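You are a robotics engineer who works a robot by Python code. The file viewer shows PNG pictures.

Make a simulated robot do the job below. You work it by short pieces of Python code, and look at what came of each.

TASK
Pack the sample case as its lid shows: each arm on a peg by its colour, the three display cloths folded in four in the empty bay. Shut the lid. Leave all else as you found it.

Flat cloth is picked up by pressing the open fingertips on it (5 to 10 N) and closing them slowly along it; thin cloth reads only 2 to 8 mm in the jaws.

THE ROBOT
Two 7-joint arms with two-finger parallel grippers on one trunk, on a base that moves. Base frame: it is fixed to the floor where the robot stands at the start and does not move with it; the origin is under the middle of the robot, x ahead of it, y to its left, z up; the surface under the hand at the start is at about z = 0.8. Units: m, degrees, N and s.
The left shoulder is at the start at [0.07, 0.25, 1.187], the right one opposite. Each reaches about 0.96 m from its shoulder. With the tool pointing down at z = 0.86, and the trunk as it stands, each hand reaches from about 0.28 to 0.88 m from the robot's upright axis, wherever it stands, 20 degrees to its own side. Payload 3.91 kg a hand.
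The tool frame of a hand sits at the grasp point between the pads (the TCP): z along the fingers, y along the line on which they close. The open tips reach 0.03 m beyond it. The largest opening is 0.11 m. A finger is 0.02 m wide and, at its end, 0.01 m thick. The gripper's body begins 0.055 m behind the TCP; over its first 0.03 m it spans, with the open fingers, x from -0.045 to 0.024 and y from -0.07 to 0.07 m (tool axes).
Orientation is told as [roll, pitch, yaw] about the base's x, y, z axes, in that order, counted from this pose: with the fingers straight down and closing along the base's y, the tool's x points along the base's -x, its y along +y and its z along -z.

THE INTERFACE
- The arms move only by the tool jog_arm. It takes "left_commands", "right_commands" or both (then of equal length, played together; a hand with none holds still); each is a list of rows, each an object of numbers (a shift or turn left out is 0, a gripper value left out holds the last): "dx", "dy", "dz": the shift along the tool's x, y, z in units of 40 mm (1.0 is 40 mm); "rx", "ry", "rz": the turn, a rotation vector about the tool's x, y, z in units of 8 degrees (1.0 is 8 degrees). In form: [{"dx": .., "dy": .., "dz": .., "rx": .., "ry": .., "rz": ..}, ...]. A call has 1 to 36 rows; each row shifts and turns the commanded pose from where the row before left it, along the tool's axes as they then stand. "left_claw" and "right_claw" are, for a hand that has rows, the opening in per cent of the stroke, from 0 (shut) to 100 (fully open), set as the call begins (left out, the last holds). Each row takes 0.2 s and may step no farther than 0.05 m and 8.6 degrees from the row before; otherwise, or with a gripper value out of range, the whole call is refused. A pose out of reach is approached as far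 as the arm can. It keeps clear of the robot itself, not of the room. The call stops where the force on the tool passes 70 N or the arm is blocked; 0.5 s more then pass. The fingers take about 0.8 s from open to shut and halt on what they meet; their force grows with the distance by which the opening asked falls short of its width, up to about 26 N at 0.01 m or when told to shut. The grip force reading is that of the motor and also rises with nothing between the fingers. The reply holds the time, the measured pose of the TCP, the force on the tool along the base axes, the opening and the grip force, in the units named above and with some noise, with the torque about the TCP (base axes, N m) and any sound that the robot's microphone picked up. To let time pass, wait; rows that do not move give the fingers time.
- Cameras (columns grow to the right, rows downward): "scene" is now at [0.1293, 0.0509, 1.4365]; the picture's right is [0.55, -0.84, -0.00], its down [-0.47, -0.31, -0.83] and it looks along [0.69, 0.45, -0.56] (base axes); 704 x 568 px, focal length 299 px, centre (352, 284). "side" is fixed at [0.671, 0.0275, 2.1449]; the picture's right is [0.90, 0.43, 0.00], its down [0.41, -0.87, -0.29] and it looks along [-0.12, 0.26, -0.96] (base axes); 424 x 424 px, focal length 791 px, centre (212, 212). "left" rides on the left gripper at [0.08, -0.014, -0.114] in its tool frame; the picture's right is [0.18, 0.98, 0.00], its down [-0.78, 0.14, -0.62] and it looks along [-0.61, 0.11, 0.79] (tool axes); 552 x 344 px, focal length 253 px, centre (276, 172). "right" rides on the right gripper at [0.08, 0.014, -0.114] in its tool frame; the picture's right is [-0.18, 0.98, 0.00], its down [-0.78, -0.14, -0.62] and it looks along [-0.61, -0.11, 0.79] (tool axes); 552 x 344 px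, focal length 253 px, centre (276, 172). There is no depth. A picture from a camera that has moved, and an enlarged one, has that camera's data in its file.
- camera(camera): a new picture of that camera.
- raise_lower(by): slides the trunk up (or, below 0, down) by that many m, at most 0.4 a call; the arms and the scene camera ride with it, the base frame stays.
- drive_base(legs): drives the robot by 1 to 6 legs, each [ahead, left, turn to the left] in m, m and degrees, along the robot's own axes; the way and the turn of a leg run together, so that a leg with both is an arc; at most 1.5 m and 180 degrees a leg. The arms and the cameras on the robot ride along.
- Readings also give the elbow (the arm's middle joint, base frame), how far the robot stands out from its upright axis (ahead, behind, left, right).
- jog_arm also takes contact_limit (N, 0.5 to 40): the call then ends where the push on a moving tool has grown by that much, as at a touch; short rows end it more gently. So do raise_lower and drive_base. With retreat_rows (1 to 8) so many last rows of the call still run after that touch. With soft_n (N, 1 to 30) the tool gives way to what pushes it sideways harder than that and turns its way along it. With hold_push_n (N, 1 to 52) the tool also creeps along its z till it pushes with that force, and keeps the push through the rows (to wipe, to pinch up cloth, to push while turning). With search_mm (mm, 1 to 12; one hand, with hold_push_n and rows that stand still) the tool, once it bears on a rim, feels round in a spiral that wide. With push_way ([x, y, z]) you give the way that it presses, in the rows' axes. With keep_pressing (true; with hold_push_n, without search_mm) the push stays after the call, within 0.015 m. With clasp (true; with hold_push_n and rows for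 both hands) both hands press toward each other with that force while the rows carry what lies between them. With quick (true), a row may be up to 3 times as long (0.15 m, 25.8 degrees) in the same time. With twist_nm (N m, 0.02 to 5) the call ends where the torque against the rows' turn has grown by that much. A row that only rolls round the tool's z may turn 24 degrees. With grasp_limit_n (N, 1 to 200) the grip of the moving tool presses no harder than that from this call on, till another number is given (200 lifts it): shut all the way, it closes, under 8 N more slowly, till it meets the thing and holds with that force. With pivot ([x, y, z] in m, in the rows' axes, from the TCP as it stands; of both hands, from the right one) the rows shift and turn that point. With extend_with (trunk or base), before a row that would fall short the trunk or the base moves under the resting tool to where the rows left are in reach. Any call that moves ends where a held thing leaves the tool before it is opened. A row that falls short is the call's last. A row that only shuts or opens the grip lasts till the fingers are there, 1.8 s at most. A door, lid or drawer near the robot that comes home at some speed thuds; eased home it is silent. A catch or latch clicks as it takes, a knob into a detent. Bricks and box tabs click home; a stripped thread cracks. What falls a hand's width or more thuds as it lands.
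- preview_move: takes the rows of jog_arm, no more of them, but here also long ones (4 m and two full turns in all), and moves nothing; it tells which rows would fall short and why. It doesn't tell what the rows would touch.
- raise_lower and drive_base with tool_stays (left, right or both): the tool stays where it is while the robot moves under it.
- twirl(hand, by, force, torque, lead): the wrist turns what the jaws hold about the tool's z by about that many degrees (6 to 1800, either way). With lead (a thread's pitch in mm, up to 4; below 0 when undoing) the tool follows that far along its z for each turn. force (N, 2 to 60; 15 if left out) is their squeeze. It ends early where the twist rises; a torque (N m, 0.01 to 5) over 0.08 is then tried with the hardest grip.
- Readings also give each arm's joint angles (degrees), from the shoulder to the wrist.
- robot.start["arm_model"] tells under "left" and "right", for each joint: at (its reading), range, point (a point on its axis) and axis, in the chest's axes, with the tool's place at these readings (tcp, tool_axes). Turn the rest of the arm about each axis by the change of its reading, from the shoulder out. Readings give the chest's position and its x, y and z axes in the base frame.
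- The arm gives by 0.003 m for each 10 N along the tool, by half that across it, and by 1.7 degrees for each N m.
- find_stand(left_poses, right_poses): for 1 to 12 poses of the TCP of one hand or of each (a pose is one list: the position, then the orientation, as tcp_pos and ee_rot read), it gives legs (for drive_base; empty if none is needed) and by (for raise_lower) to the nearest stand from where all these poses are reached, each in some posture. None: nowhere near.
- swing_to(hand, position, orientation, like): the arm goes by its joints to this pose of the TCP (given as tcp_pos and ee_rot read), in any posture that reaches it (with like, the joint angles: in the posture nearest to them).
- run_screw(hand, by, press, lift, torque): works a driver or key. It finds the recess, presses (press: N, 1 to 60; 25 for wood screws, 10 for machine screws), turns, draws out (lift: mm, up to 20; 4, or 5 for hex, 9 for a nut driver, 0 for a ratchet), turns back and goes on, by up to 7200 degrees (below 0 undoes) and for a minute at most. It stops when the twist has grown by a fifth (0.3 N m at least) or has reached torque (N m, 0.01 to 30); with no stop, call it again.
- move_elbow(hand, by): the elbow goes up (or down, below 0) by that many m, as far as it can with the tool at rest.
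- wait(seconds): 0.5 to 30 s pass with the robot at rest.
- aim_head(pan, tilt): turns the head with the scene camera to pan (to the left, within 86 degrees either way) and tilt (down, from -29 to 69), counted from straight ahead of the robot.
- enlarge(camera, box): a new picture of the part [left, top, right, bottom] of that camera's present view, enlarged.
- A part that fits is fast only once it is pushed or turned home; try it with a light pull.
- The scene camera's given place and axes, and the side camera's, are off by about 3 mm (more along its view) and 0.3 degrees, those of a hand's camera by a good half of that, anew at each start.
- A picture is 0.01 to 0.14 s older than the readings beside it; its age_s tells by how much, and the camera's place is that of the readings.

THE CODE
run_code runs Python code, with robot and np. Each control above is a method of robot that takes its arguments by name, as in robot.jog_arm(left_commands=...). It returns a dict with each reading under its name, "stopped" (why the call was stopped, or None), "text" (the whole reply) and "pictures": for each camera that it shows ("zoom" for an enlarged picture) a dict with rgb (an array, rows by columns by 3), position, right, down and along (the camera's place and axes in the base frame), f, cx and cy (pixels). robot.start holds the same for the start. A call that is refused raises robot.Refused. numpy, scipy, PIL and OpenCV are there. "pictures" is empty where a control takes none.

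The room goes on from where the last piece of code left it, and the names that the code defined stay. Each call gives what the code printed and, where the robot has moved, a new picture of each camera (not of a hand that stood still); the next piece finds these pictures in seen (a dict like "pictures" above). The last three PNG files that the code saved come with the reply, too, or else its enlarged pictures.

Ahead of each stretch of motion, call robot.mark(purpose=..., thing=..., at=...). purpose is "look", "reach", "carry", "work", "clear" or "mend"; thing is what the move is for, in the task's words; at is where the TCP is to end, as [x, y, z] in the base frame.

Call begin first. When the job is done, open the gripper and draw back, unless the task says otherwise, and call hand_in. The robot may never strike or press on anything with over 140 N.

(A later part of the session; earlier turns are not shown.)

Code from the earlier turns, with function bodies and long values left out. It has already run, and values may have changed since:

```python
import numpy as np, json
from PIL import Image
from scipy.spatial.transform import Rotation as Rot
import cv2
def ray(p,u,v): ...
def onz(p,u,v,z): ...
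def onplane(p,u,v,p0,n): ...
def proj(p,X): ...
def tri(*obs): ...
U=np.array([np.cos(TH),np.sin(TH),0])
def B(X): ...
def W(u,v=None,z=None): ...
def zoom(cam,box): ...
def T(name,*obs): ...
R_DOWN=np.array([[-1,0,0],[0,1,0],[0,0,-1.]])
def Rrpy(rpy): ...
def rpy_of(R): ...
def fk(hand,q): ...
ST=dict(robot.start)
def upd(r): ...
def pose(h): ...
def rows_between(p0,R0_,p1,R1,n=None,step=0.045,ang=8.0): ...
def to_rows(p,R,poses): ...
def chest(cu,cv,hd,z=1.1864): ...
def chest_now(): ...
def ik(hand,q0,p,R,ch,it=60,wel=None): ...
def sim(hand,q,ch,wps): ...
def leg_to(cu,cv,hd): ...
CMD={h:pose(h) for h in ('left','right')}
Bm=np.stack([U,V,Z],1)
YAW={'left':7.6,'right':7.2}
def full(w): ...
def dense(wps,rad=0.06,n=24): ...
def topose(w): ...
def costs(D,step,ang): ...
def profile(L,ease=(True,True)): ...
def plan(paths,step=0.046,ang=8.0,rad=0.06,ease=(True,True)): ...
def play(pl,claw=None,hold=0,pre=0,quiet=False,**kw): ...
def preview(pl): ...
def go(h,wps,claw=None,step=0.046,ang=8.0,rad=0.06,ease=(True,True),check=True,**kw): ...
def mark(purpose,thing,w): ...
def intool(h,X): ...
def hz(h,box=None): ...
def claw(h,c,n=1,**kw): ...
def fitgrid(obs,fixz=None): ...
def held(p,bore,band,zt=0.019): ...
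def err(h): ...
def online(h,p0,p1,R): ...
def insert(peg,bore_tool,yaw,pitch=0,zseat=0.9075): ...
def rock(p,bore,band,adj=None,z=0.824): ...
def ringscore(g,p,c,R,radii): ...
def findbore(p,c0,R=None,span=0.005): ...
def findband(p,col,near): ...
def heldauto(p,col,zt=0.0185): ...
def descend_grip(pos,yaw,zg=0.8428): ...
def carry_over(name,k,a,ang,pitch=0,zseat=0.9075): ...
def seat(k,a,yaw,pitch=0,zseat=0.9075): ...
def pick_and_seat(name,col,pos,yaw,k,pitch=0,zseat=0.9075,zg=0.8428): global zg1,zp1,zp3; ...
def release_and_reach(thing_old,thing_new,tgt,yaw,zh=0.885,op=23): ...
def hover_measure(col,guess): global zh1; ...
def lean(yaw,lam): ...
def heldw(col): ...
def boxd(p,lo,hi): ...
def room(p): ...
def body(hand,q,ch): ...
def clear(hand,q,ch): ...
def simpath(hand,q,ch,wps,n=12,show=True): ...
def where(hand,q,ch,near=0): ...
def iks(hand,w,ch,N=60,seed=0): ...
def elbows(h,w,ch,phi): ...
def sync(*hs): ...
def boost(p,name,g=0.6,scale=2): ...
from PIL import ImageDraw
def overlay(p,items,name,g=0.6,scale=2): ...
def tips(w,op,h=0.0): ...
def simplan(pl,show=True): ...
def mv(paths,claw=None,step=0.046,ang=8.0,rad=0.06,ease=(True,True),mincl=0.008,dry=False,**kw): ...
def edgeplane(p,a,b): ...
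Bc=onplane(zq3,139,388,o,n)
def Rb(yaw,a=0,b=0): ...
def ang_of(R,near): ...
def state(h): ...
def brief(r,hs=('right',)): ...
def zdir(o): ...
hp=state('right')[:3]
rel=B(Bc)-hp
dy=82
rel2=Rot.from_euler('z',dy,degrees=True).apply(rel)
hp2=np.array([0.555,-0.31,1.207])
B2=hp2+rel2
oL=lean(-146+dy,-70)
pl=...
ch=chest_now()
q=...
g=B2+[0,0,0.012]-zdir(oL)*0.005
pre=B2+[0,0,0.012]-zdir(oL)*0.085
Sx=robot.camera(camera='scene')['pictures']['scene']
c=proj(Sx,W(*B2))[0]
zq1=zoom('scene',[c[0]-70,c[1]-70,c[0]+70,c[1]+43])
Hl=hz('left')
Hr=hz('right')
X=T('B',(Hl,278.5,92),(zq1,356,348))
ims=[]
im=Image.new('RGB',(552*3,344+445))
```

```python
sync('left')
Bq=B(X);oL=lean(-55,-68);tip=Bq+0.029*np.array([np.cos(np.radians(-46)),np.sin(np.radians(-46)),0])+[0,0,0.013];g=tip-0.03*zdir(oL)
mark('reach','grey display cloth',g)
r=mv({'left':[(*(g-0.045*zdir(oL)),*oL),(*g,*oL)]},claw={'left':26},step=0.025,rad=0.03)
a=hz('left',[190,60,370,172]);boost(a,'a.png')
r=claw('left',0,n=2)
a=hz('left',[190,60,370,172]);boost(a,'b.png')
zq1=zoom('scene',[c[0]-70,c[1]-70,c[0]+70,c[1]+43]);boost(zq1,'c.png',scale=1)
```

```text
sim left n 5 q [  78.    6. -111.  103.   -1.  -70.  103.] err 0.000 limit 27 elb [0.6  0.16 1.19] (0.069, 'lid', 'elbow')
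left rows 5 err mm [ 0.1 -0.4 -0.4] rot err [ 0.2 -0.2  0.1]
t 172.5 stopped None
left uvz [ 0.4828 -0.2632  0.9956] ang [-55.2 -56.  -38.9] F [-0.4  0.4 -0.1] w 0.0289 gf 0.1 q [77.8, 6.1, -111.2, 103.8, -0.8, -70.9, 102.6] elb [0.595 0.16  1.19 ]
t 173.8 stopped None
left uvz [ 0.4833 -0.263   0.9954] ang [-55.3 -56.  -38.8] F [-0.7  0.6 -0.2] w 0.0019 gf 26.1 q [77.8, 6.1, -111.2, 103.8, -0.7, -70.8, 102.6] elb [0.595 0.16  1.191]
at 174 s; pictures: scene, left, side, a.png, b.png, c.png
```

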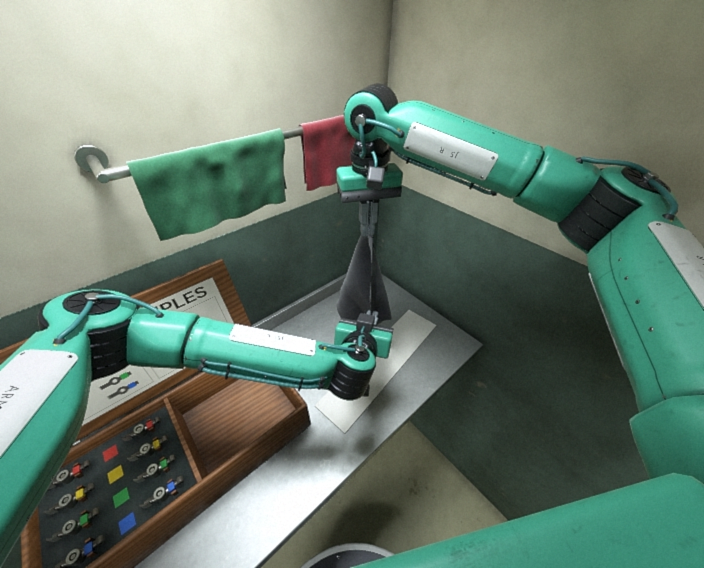

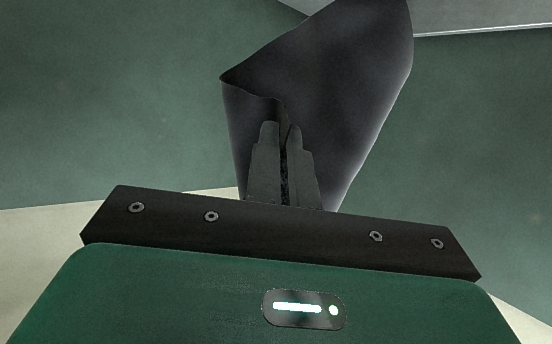

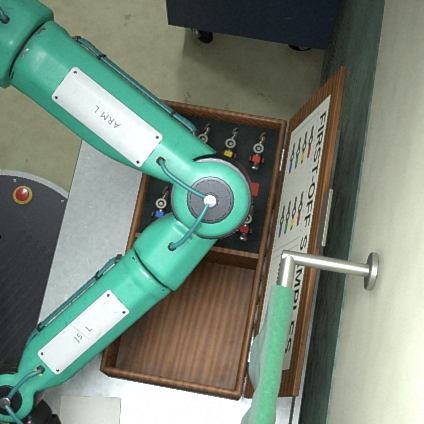

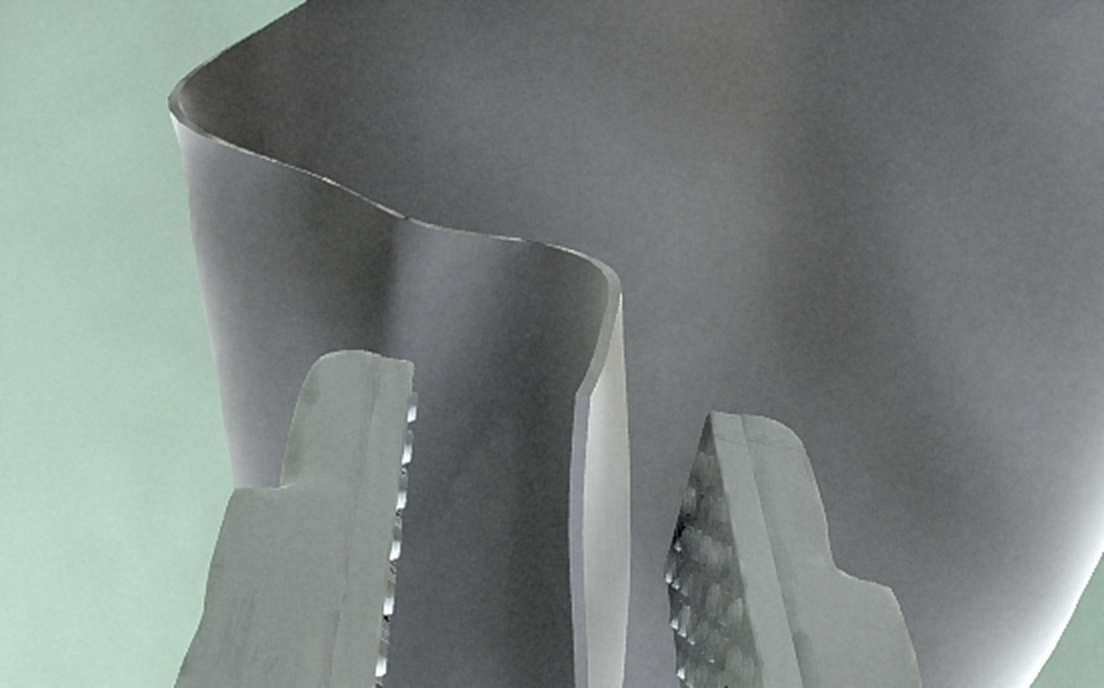

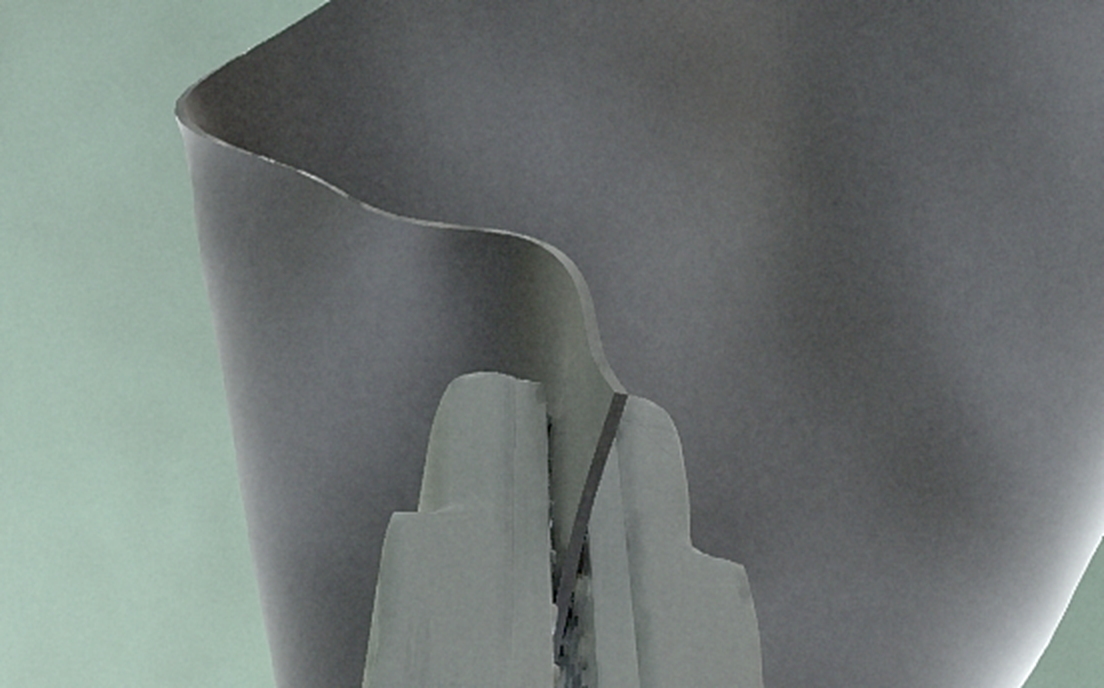

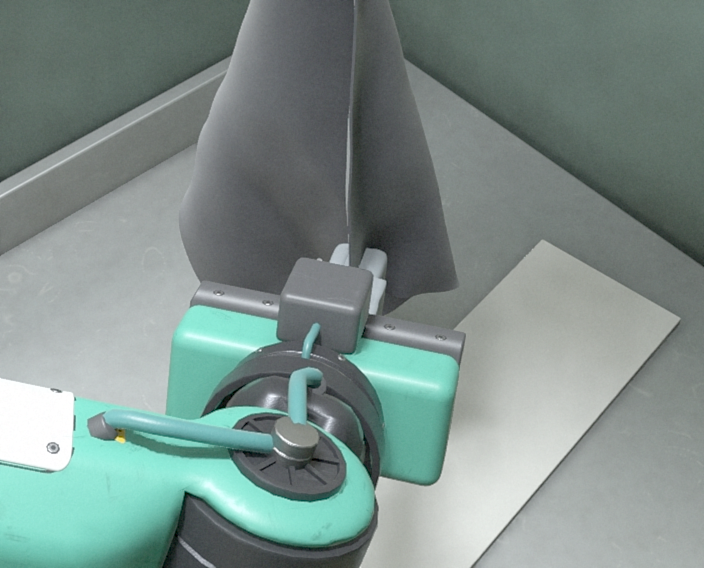

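```python
def tp(tip,o): return (*(np.array(tip,float)-0.03*zdir(o)),*o)
def tipof(h): p,R=pose(h);return B(p+0.03*R[:,2])
sync('left','right');print(tipof('left'),tipof('right'),np.linalg.norm(tipof('left')-tipof('right')))
paths={'right':[tp((0.52,-0.325,1.165),(-50,5,-3)),tp((0.48,-0.338,1.085),(-72,12,-8))],'left':[tp((0.485,-0.195,1.025),(-75,-27,-18)),tp((0.48,-0.142,1.085),(-90,10,-8))]}
pl=mv(paths,dry=True,step=0.035,ang=7)
print([round(float(np.linalg.norm((a[:3]+0.03*zdir(a[3:]))-(b[:3]+0.03*zdir(b[3:])))),3) for a,b in zip(pl['left'],pl['right'])])
ch=chest_now()
for h,v0,yw in (('left',-0.142,-90),('right',-0.338,-72)):
    q=np.array(ST[h+'_joint angles'])
    for w in pl[h]: q,e,_=ik(h,q,*topose(w),ch)
    simpath(h,q,ch,[pl[h][-1],tp((0.52,v0,1.01),(yw,10,-15)),tp((0.66,v0,0.895),(yw,8,-22)),tp((0.60,v0,0.88),(yw,5,-20)),tp((0.53,v0,0.812),(yw if h=='left' else -50,0,-20 if h=='left' else -5))])
```

```text
[ 0.4991 -0.2859  0.9842] [ 0.5549 -0.3099  1.1769] 0.20202935349861117
sim right n 14 q [ 82.  50. -77. 101. -86.  86. -85.] err 0.000 limit 12 elb [ 0.1  -0.51  1.25] (-0.011, 'rwall', 'elbow')
sim left n 14 q [ 107.    5. -106.   97.  103.  -87.   26.] err 0.000 limit 28 elb [0.59 0.15 1.39] (0.057, 'rail', 'elbow')
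[0.199, 0.195, 0.192, 0.189, 0.186, 0.183, 0.18, 0.178, 0.178, 0.179, 0.181, 0.187, 0.192, 0.196]
[  0.51  -0.15   1.04 -90.    10.   -15.  ] [ 103.    3. -113.   95.   92.  -82.   27.] err 0.000 elb [0.59 0.14 1.36] (0.044, 'rail', 'elbow')
[  0.65  -0.15   0.92 -90.     8.   -22.  ] [  93.    5. -123.   78.   79.  -71.   17.] err 0.000 elb [0.6  0.14 1.29] (0.029, 'green', 'fore')
[  0.59  -0.14   0.91 -90.     5.   -20.  ] [  92.    4. -123.   86.   76.  -69.   26.] err 0.000 elb [0.6  0.14 1.28] (0.031, 'green', 'fore')
[  0.52  -0.14   0.84 -90.     0.   -20.  ] [  86.    1. -126.   90.   66.  -65.   40.] err 0.000 elb [0.59 0.12 1.24] (0.036, 'case', 'cam')
[  0.51  -0.34   1.04 -72.    10.   -15.  ] [ 76.  47. -80.  99. -96.  74. -86.] err 0.000 elb [ 0.11 -0.5   1.21] (-0.01, 'rwall', 'elbow')
[  0.65  -0.34   0.92 -72.     8.   -22.  ] [  69.   29.  -82.   70. -103.   59.  -96.] err 0.000 elb [ 0.22 -0.43  1.15] (-0.0, 'rwall', 'elbow')
[  0.59  -0.34   0.91 -72.     5.   -20.  ] [  68.   36.  -85.   83. -109.   60.  -88.] err 0.000 elb [ 0.18 -0.46  1.16] (0.036, 'rwall', 'elbow')
[  0.53  -0.34   0.84 -50.     0.    -5.  ] [  68.   35.  -93.   82. -109.   68. -107.] err 0.000 elb [ 0.18 -0.45  1.15] (0.036, 'rwall', 'elbow')
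at 174 s; pictures: scene, side
```

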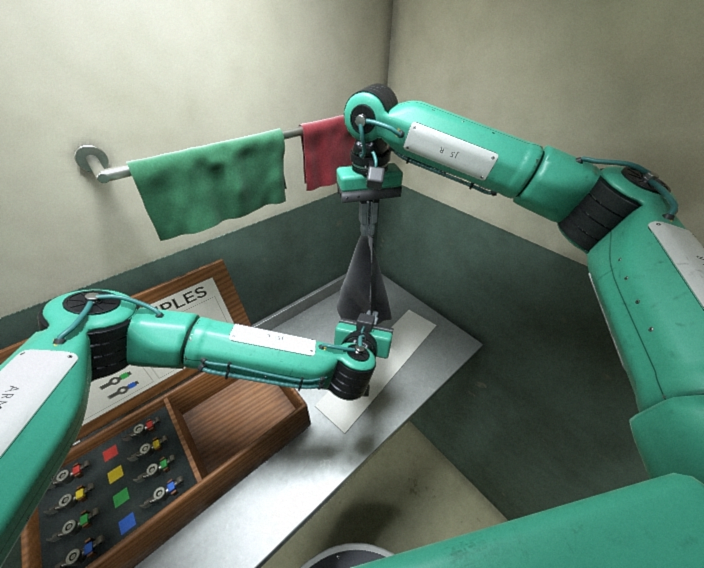

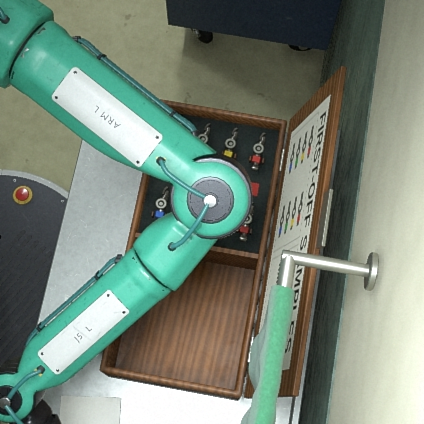

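```python
paths={'right':[tp((0.535,-0.32,1.168),(-50,2,0)),tp((0.51,-0.33,1.085),(-72,3,0))],'left':[tp((0.50,-0.18,1.025),(-75,-29,-15)),tp((0.51,-0.134,1.085),(-90,5,0))]}
mark('work','grey display cloth',paths['left'][-1])
pl=plan(paths,0.035,7)
print([round(float(np.linalg.norm((a[:3]+0.03*zdir(a[3:]))-(b[:3]+0.03*zdir(b[3:])))),3) for a,b in zip(pl['left'],pl['right'])])
r=mv(paths,step=0.035,ang=7,hold=4)
Sx=robot.camera(camera='scene')['pictures']['scene']
c=proj(Sx,W(0.51,-0.235,0.96))[0]
zq1=zoom('scene',[c[0]-110,c[1]-100,c[0]+110,c[1]+78]);boost(zq1,'a.png',scale=1)
```

```text
[0.2, 0.197, 0.194, 0.193, 0.192, 0.189, 0.187, 0.185, 0.183, 0.183, 0.184, 0.188, 0.193, 0.196]
sim right n 14 q [ 87.  40. -82.  94. -89.  95. -82.] err 0.000 limit 12 elb [ 0.17 -0.48  1.26] (0.012, 'rwall', 'elbow')
sim left n 14 q [ 108.   11. -108.   96.  108.  -79.   18.] err 0.000 limit 30 elb [0.6  0.19 1.4 ] (0.058, 'green', 'fore')
right rows 18 err mm [-0.4 -0.2  0. ] rot err [-0.3  0.2  0. ]
left rows 18 err mm [-1.5  0.4  0.5] rot err [ 0.2 -0.3 -0.4]
t 178.0 stopped None
right uvz [ 0.5096 -0.3318  1.115 ] ang [-72.    3.3  -0.2] F [-0.  -0.1  0.2] w 0.0027 gf 5.2 q [86.7, 40.6, -81.6, 95.2, -89.2, 94.7, -81.8] elb [ 0.165 -0.482  1.267]
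left uvz [ 0.5085 -0.1362  1.1154] ang [-89.6   4.7   0.2] F [-0.7  0.3 -0.2] w 0.0019 gf 25.9 q [106.7, 11.8, -105.9, 96.9, 106.7, -80.4, 19.4] elb [0.605 0.199 1.391]
at 178 s; pictures: scene, right, left, side, a.png
```

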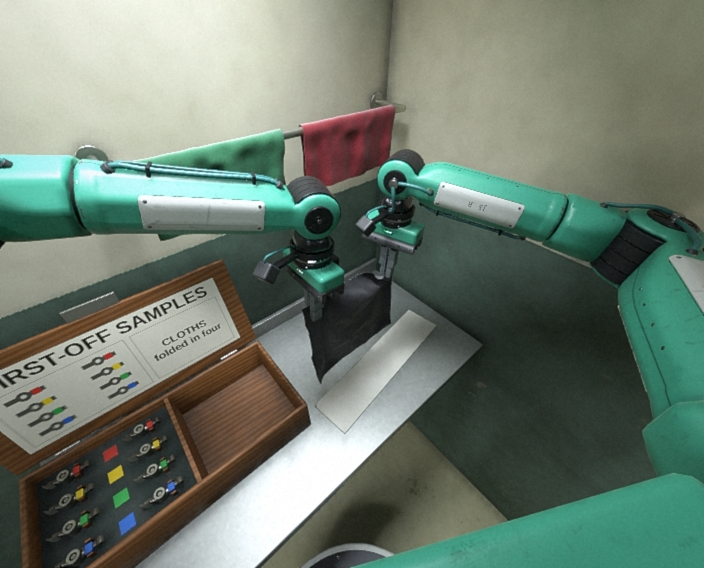

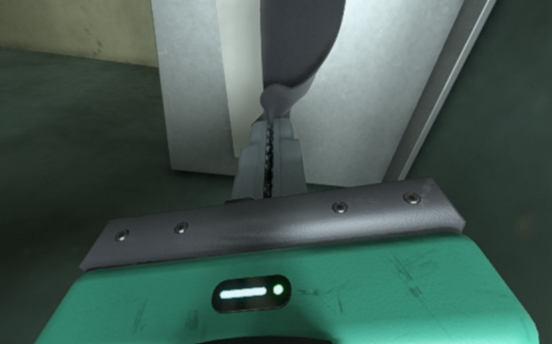

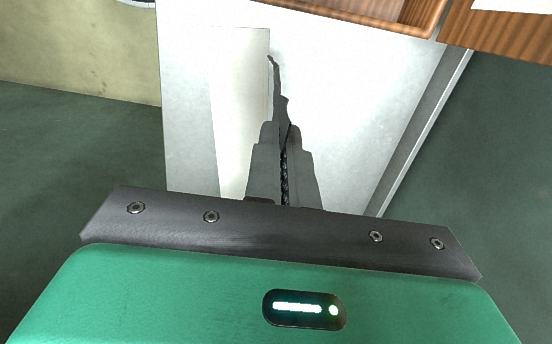

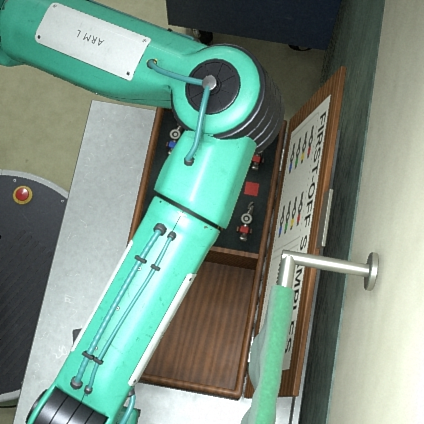

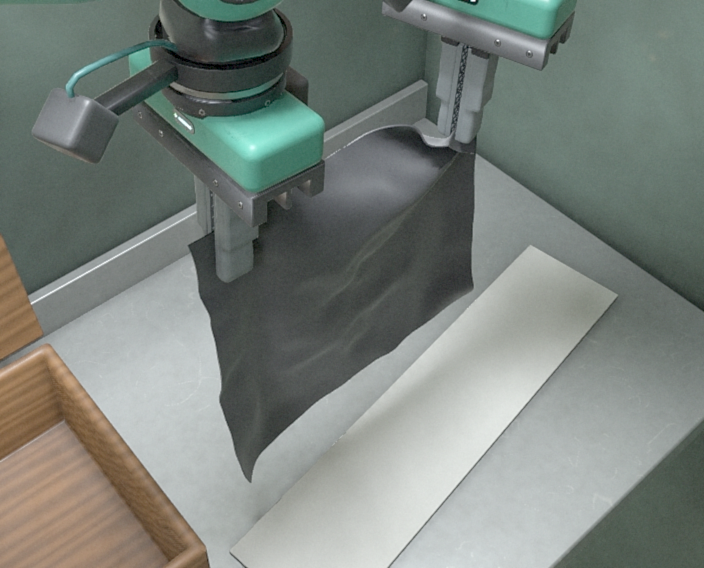

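```python
a=hz('left',[220,30,350,150]);b=hz('right',[220,0,400,140]);boost(a,'a.png');boost(b,'b.png')
Hl=hz('left')
T('BL',(zq1,251,482),(Hl,268,56))
for n,uv in dict(BL=(251,482),BR=(473,289),TL=(188,245),TR=(474,153)).items(): print(n,B(onplane(zq1,*uv,W(0.505,0,0),U)))
print(tipof('left'),tipof('right'))
```

```text
BL [0.5095 0.0069 0.8747] [ 0.4946 -0.1226  0.8747] [0.0019 0.0019]
BL [ 0.505  -0.1305  0.8531]
BR [ 0.505 -0.366  0.897]
TL [ 0.505  -0.1111  1.1304]
TR [ 0.505  -0.3462  1.0625]
[ 0.5084 -0.1337  1.0855] [ 0.5097 -0.33    1.0851]
at 179 s; pictures: a.png, b.png
```

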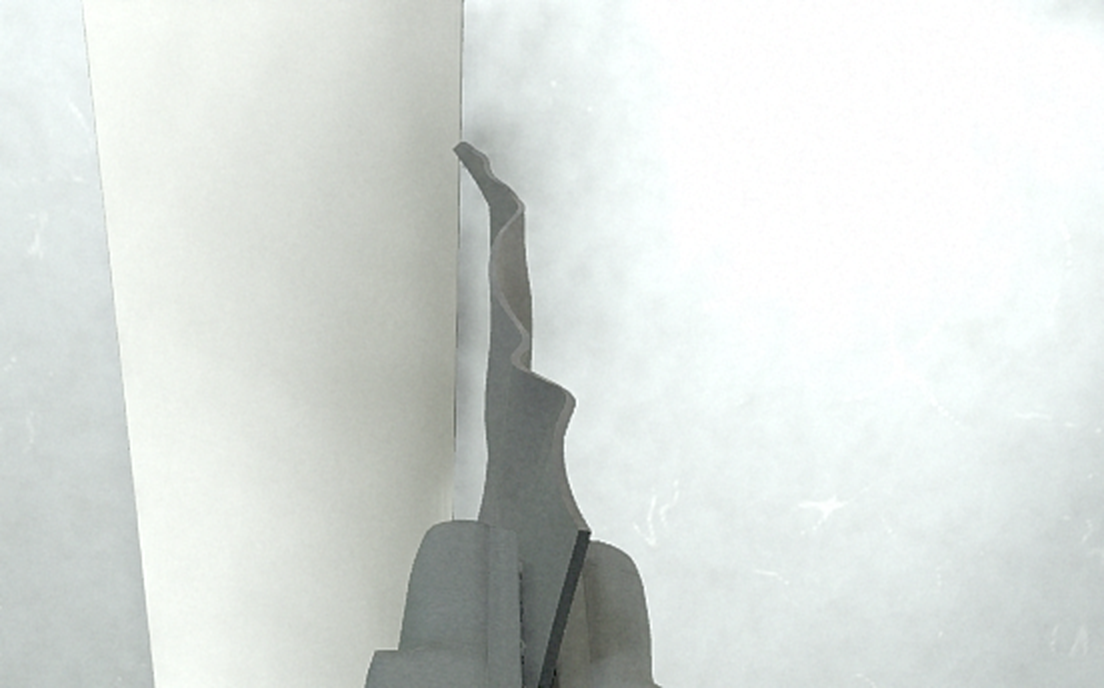

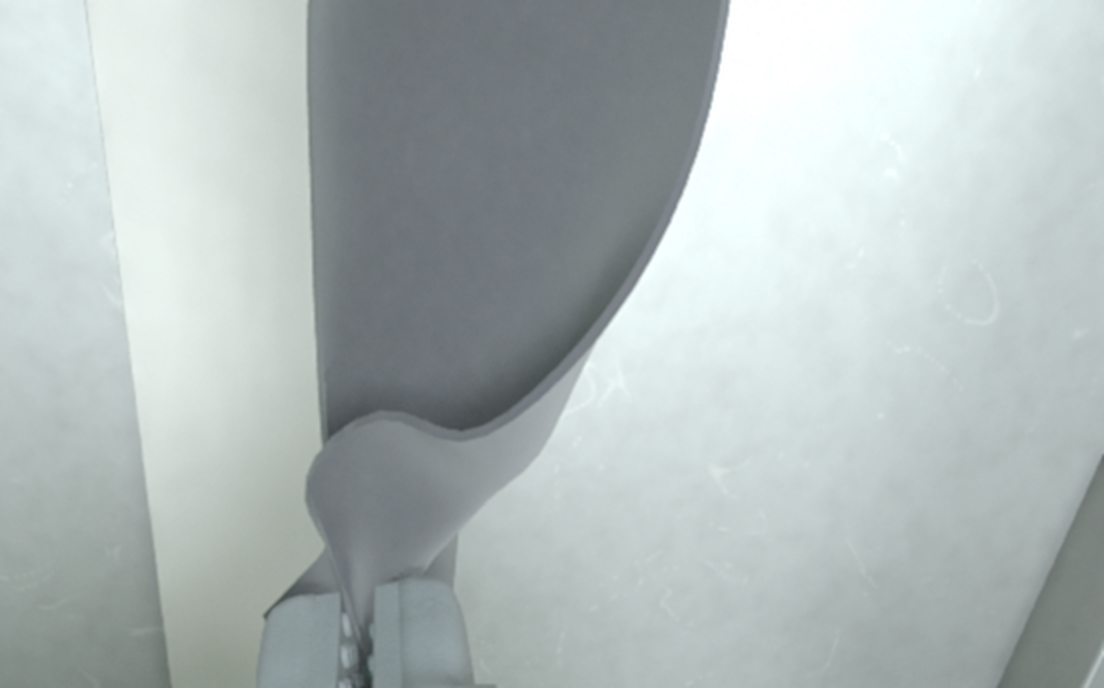

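```python
sync('left','right')
vl,vr=-0.136,-0.334
seq=[(0.512,1.022,-3),(0.555,0.985,-10),(0.68,0.893,-24)]
paths={'left':[tp((u,vl,z),(-90,5,b)) for u,z,b in seq],'right':[tp((u,vr,z),(-70,3,b*f)) for (u,z,b),f in zip(seq,(0,0.6,0.9))]}
mark('work','grey display cloth',paths['left'][-1])
r=mv(paths,step=0.022,ang=7,rad=0.03,hold=1)
def look(center,half=75,name='a.png',g=0.6):
    Sx=robot.camera(camera='scene')['pictures']['scene'];c=proj(Sx,W(*center))[0]
    z=zoom('scene',[c[0]-half,c[1]-half*0.807,c[0]+half,c[1]+half*0.807]);boost(z,name,g=g,scale=1);return z
zq1=look((0.59,-0.235,0.83))
Hl=hz('left');boost(Hl,'b.png',g=0.8);Hr=hz('right');boost(Hr,'c.png',g=0.8)
```

```text
sim left n 14 q [  94.    6. -126.   79.   77.  -66.   19.] err 0.000 limit 21 elb [0.61 0.15 1.3 ] (0.021, 'green', 'fore')
sim right n 14 q [  71.   25.  -85.   67. -108.   59.  -94.] err 0.000 limit 21 elb [ 0.24 -0.42  1.16] (0.011, 'rwall', 'elbow')
left rows 15 err mm [1.  0.2 0.3] rot err [-0.1 -0.   0.4]
right rows 15 err mm [-0.5  0.3 -1. ] rot err [0.3 0.  0.2]
t 182.4 stopped None
left uvz [ 0.6688 -0.1383  0.9206] ang [-90.4   5.  -24.1] F [-0.8  0.6  0.1] w 0.0019 gf 25.7 q [94.3, 6.2, -126.1, 79.9, 76.5, -66.5, 19.2] elb [0.605 0.159 1.3  ]
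right uvz [ 0.6684 -0.3352  0.9199] ang [-70.2   2.9 -21.3] F [-0.2 -0.3  0.7] w 0.0027 gf 5.7 q [70.7, 25.5, -84.2, 68.7, -108.7, 59.8, -93.6] elb [ 0.237 -0.418  1.162]
at 183 s; pictures: scene, right, left, side, a.png, b.png, c.png
```

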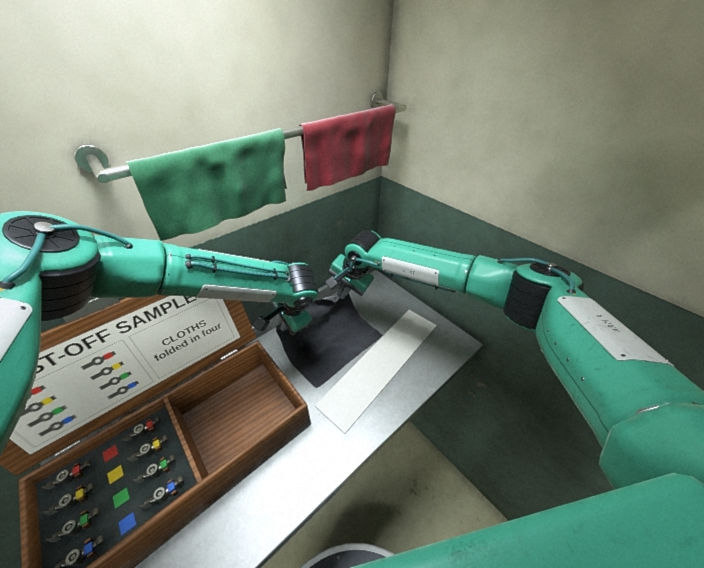

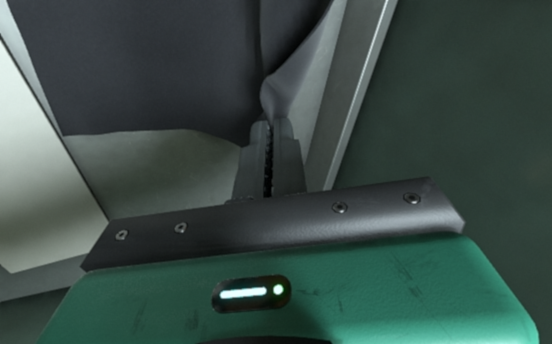

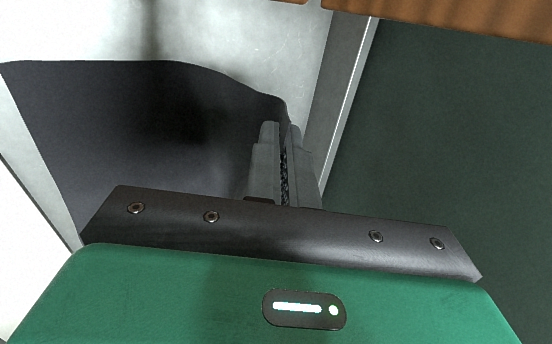

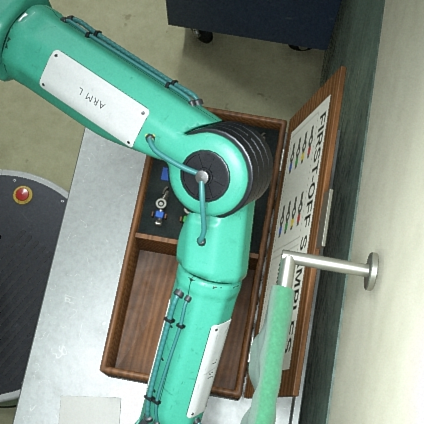

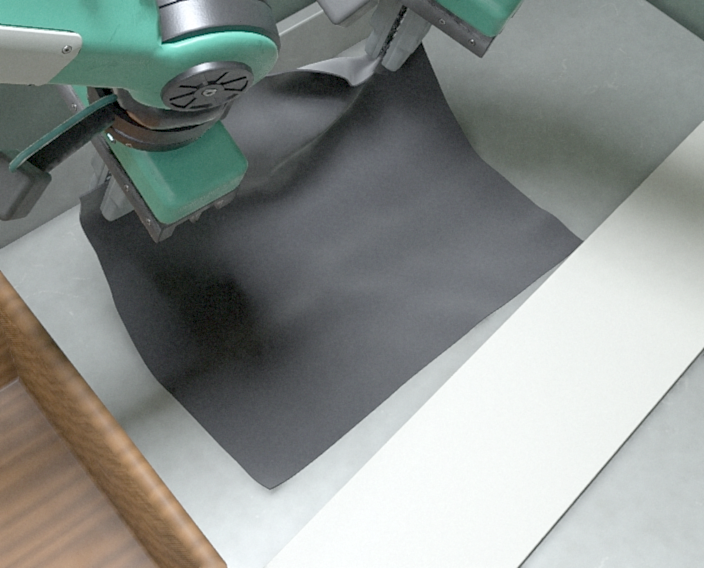

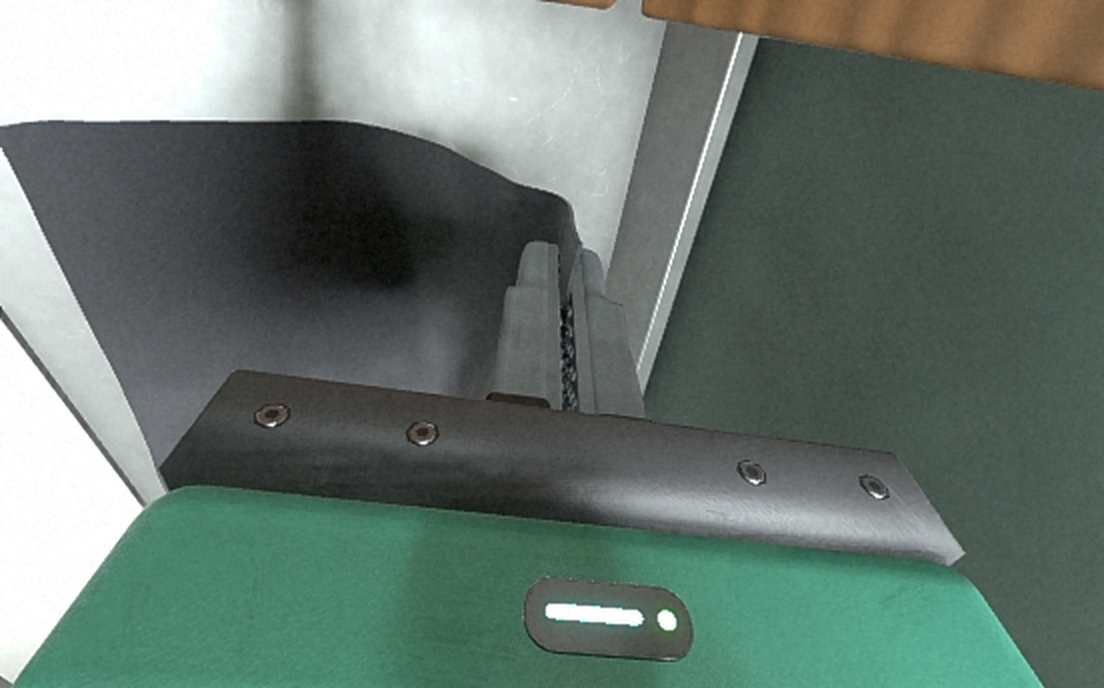

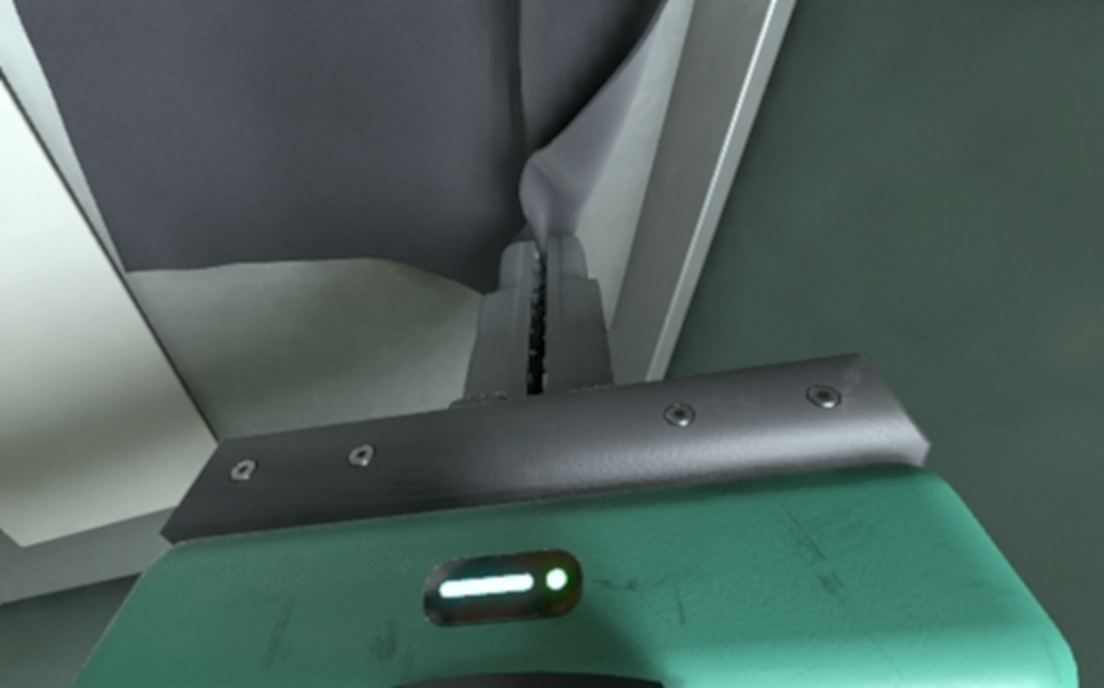

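```python
def bird(p,z=0.802,u=(0.45,0.75),v=(-0.05,-0.45),res=0.0005,g=0.6,name=None,marks=()):
    us=np.arange(u[1],u[0],-res);vs=np.arange(v[0],v[1],-res);UU,VV=np.meshgrid(us,vs,indexing='ij')
    uv=proj(p,W(np.stack([UU.ravel(),VV.ravel(),np.full(UU.size,z)],1)))-0.5
    im=cv2.remap(p['rgb'],uv[:,0].reshape(UU.shape).astype(np.float32),uv[:,1].reshape(UU.shape).astype(np.float32),cv2.INTER_CUBIC)
    im=Image.fromarray((255*(im/255.)**g).astype(np.uint8));d=ImageDraw.Draw(im,'RGBA')
    for a in np.arange(np.ceil(u[0]/0.05)*0.05,u[1],0.05): y=(u[1]-a)/res;d.line([(0,y),(im.width,y)],fill=(255,255,0,70));d.text((2,y),'%.2f'%a,fill=(255,0,0))
    for b in np.arange(np.ceil(v[1]/0.05)*0.05,v[0],0.05): x=(v[0]-b)/res;d.line([(x,0),(x,im.height)],fill=(255,255,0,70));d.text((x+2,2),'%.2f'%b,fill=(255,0,0))
    for a,b in marks: x,y=(v[0]-b)/res,(u[1]-a)/res;d.ellipse([x-3,y-3,x+3,y+3],outline=(255,0,255))
    if name: im.save(name)
    return im
print('L corner',B(onz(zq1,272,489,0.803)),B(onz(Hl,-1,66,0.803)),'left edge',B(onz(Hl,150,60,0.803)))
print('R corner',B(onz(zq1,581,241,0.803)),B(onz(Hr,63,136,0.803)),'right edge',B(onz(Hr,185,129,0.803)))
bird(zq1,name='a.png')
```

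```text
L corner [ 0.5279 -0.1287  0.803 ] [ 0.5267 -0.1235  0.803 ] left edge [ 0.6119 -0.1138  0.803 ]
R corner [ 0.5389 -0.3774  0.803 ] [ 0.5413 -0.3769  0.803 ] right edge [ 0.6324 -0.3737  0.803 ]
at 183 s; pictures: a.png
```

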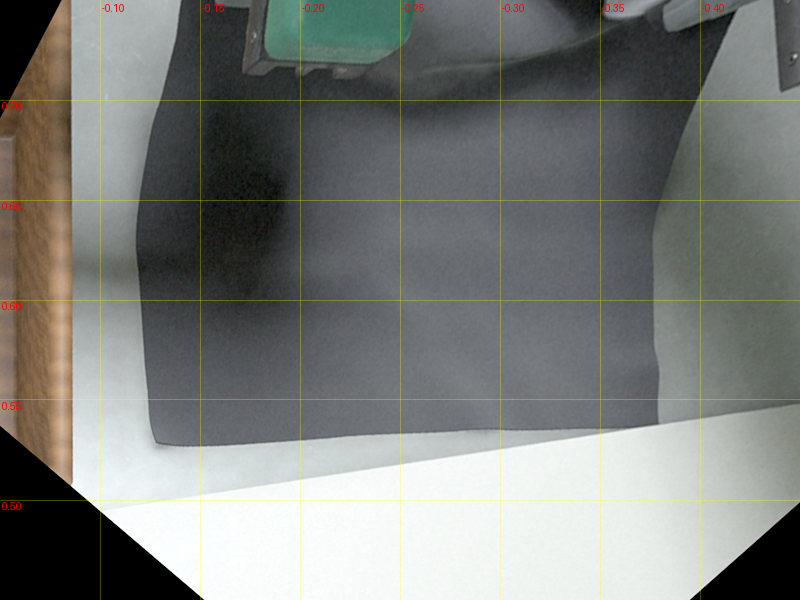

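```python
sync('left','right')
paths={'left':[tp((0.625,-0.136,0.878),(-88,3,-24)),tp((0.575,-0.138,0.845),(-87,0,-26)),tp((0.554,-0.139,0.813),(-87,0,-28))],
       'right':[tp((0.632,-0.338,0.878),(-62,2,-14)),tp((0.585,-0.343,0.843),(-52,0,-6)),tp((0.566,-0.345,0.809),(-46,0,0))]}
mark('work','grey display cloth',paths['left'][-1])
r=mv(paths,step=0.02,ang=6,rad=0.03,hold=1)
zq1=look((0.59,-0.245,0.83))
Hl=hz('left');boost(Hl,'b.png',g=0.7);Hr=hz('right');boost(Hr,'c.png',g=0.7)
```

```text
sim left n 10 q [  87.   -1. -130.   90.   61.  -67.   48.] err 0.000 limit 17 elb [0.58 0.11 1.25] (0.024, 'case', 'cam')
sim right n 10 q [  69.   27.  -93.   69. -104.   72. -118.] err 0.000 limit 43 elb [ 0.22 -0.43  1.15] (0.06, 'rwall', 'elbow')
left rows 11 err mm [ 0.9 -0.3 -0.3] rot err [0.1 0.2 0.1]
right rows 11 err mm [ 0.4 -0.5 -0. ] rot err [ 0.   0.1 -0.1]
t 185.1 stopped None
left uvz [ 0.5409 -0.1393  0.8392] ang [-87.    0.2 -27.9] F [-0.2 -0.5 -0.3] w 0.0019 gf 26.4 q [84.8, 0.4, -127.2, 89.7, 58.4, -70.5, 46.9] elb [0.584 0.124 1.234]
right uvz [ 0.5664 -0.3455  0.839 ] ang [-45.9   0.1   0.1] F [0.2 0.7 0.6] w 0.0027 gf 5.2 q [68.7, 27.7, -92.4, 70.2, -104.2, 72.1, -117.4] elb [ 0.221 -0.425  1.15 ]
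at 185 s; pictures: scene, right, left, side, a.png, b.png, c.png
```

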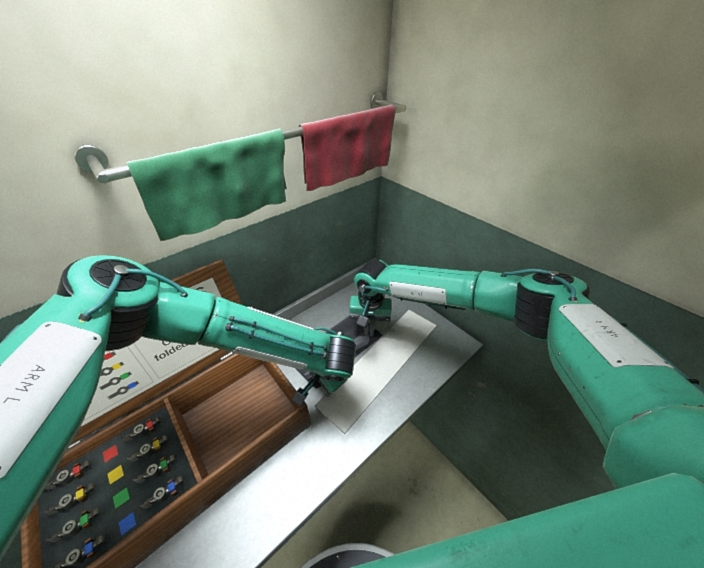

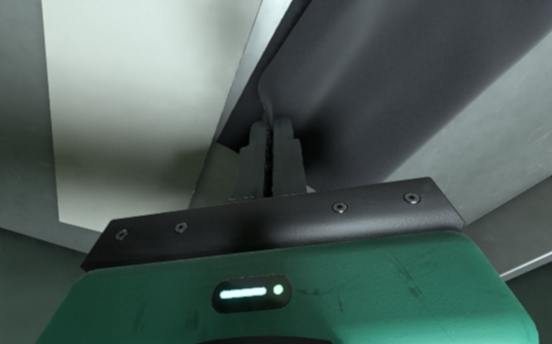

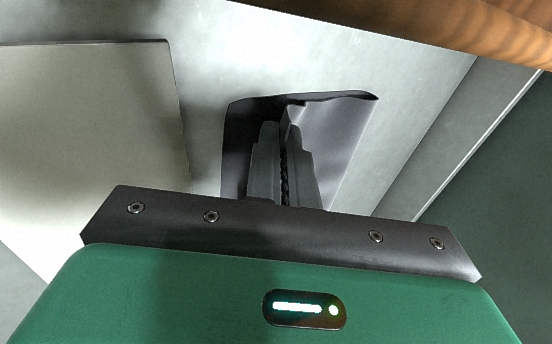

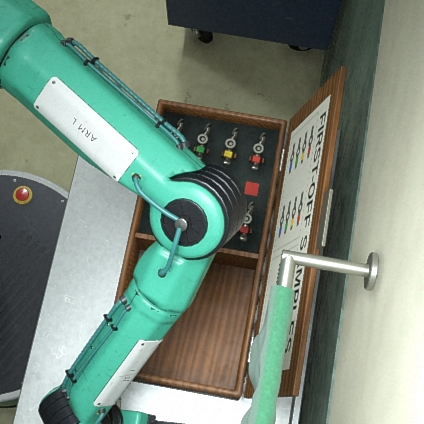

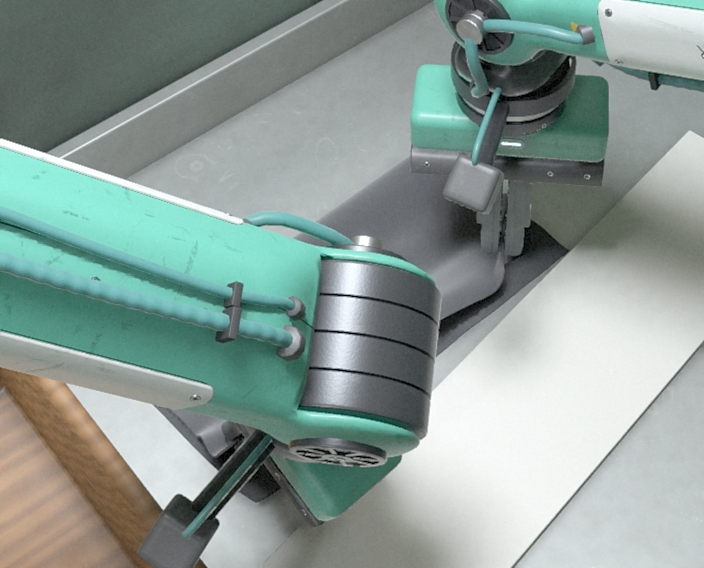

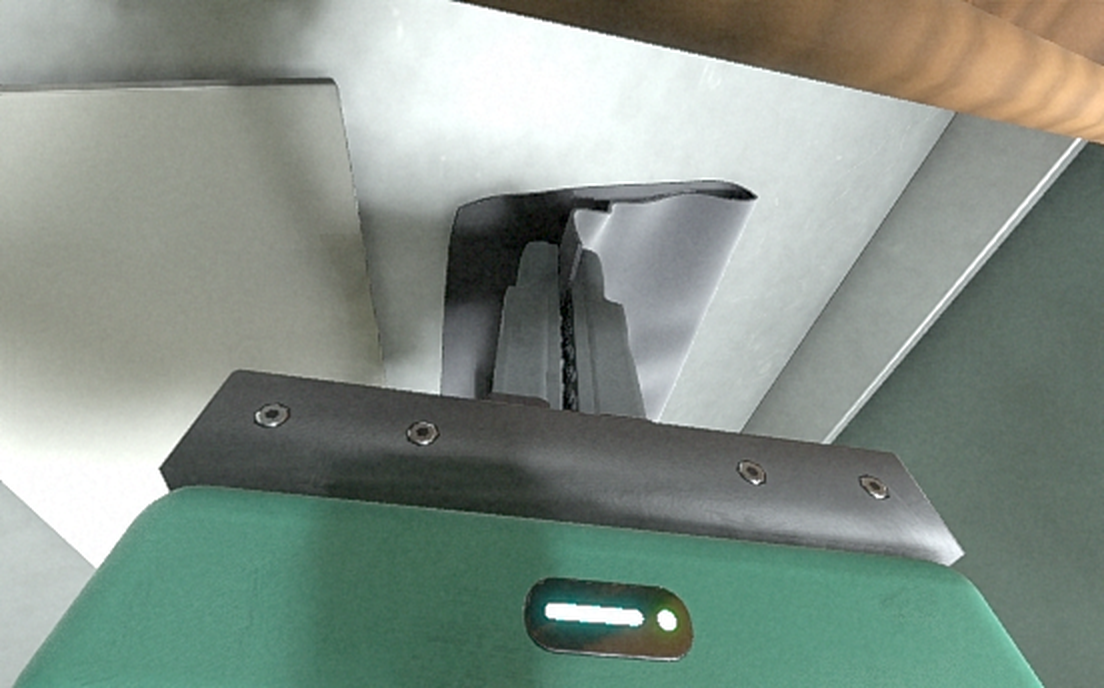

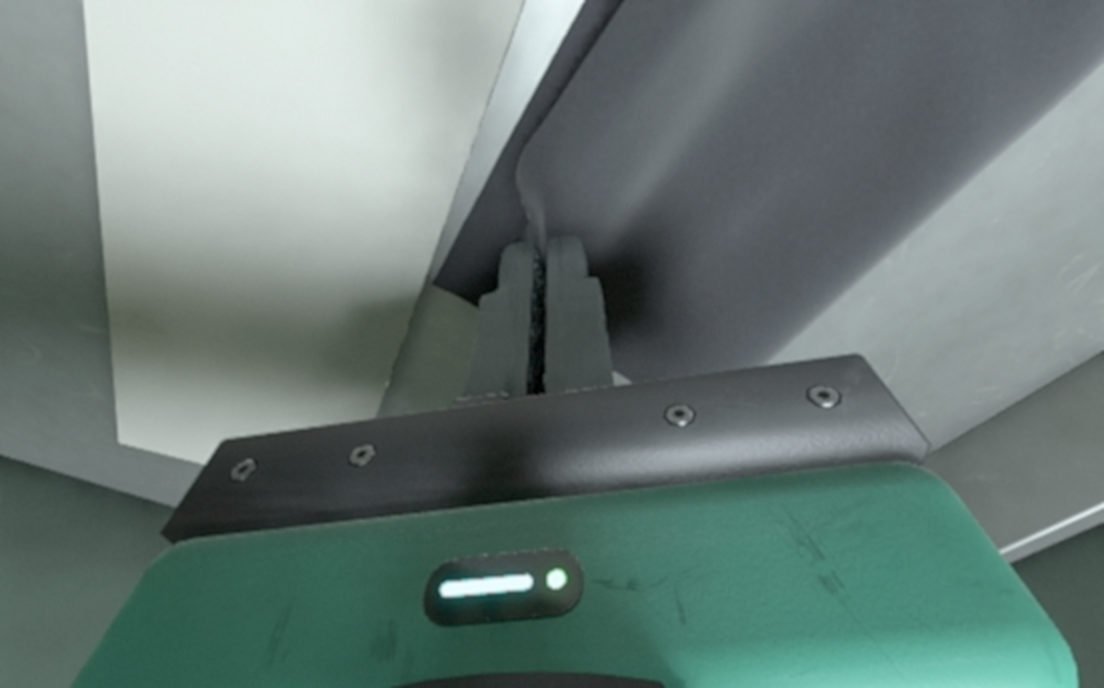

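```python
sync('left','right')
mark('clear','grey display cloth',(0.50,-0.10,0.98))
r=robot.jog_arm(left_commands=[{'dx':0.}]*2,right_commands=[{'dx':0.}]*2,left_claw=14,right_claw=26);upd(r)
paths={'left':[tp((0.528,-0.139,0.824),(-87,0,-28)),tp((0.505,-0.135,0.88),(-87,0,-24)),tp((0.50,-0.10,1.02),(-88,0,-18))],
       'right':[tp((0.562,-0.349,0.828),(-46,0,0)),tp((0.565,-0.345,0.87),(-38,0,0)),tp((0.575,-0.31,0.94),(-15,0,0))]}
r=mv(paths,step=0.035,ang=7,rad=0.03,hold=1)
zq1=look((0.59,-0.245,0.81))
Hl=hz('left');Hr=hz('right');bird(Hr,z=0.804,name='b.png');bird(Hl,z=0.804,name='c.png')
```

```text
sim left n 9 q [ 103.   12. -111.  112.   80.  -79.   41.] err 0.000 limit 20 elb [0.61 0.19 1.36] (0.031, 'case', 'cam')
sim right n 9 q [  79.   29.  -91.   80.  -99.   82. -141.] err 0.000 limit 31 elb [ 0.23 -0.44  1.21] (0.053, 'rwall', 'elbow')
left rows 10 err mm [-1.8  1.1 -0. ] rot err [-0.3  0.  -0.3]
right rows 10 err mm [-0.9  0.8  0.3] rot err [ 0.1 -0.3 -0.1]
t 188.1 stopped None
left uvz [ 0.4889 -0.0989  1.0485] ang [-87.7   0.  -18.3] F [-0.7  0.3 -0.4] w 0.0148 gf 0.1 q [103.4, 11.5, -111.1, 112.6, 80.4, -79.6, 42.4] elb [0.61  0.194 1.366]
right uvz [ 0.5741 -0.3092  0.9703] ang [-14.9  -0.2  -0.3] F [-0.1 -0.2 -0.2] w 0.0289 gf 0.0 q [79.9, 29.4, -91.9, 81.8, -98.3, 81.7, -140.3] elb [ 0.228 -0.441  1.218]
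at 188 s; pictures: scene, right, left, side, a.png, b.png, c.png
```

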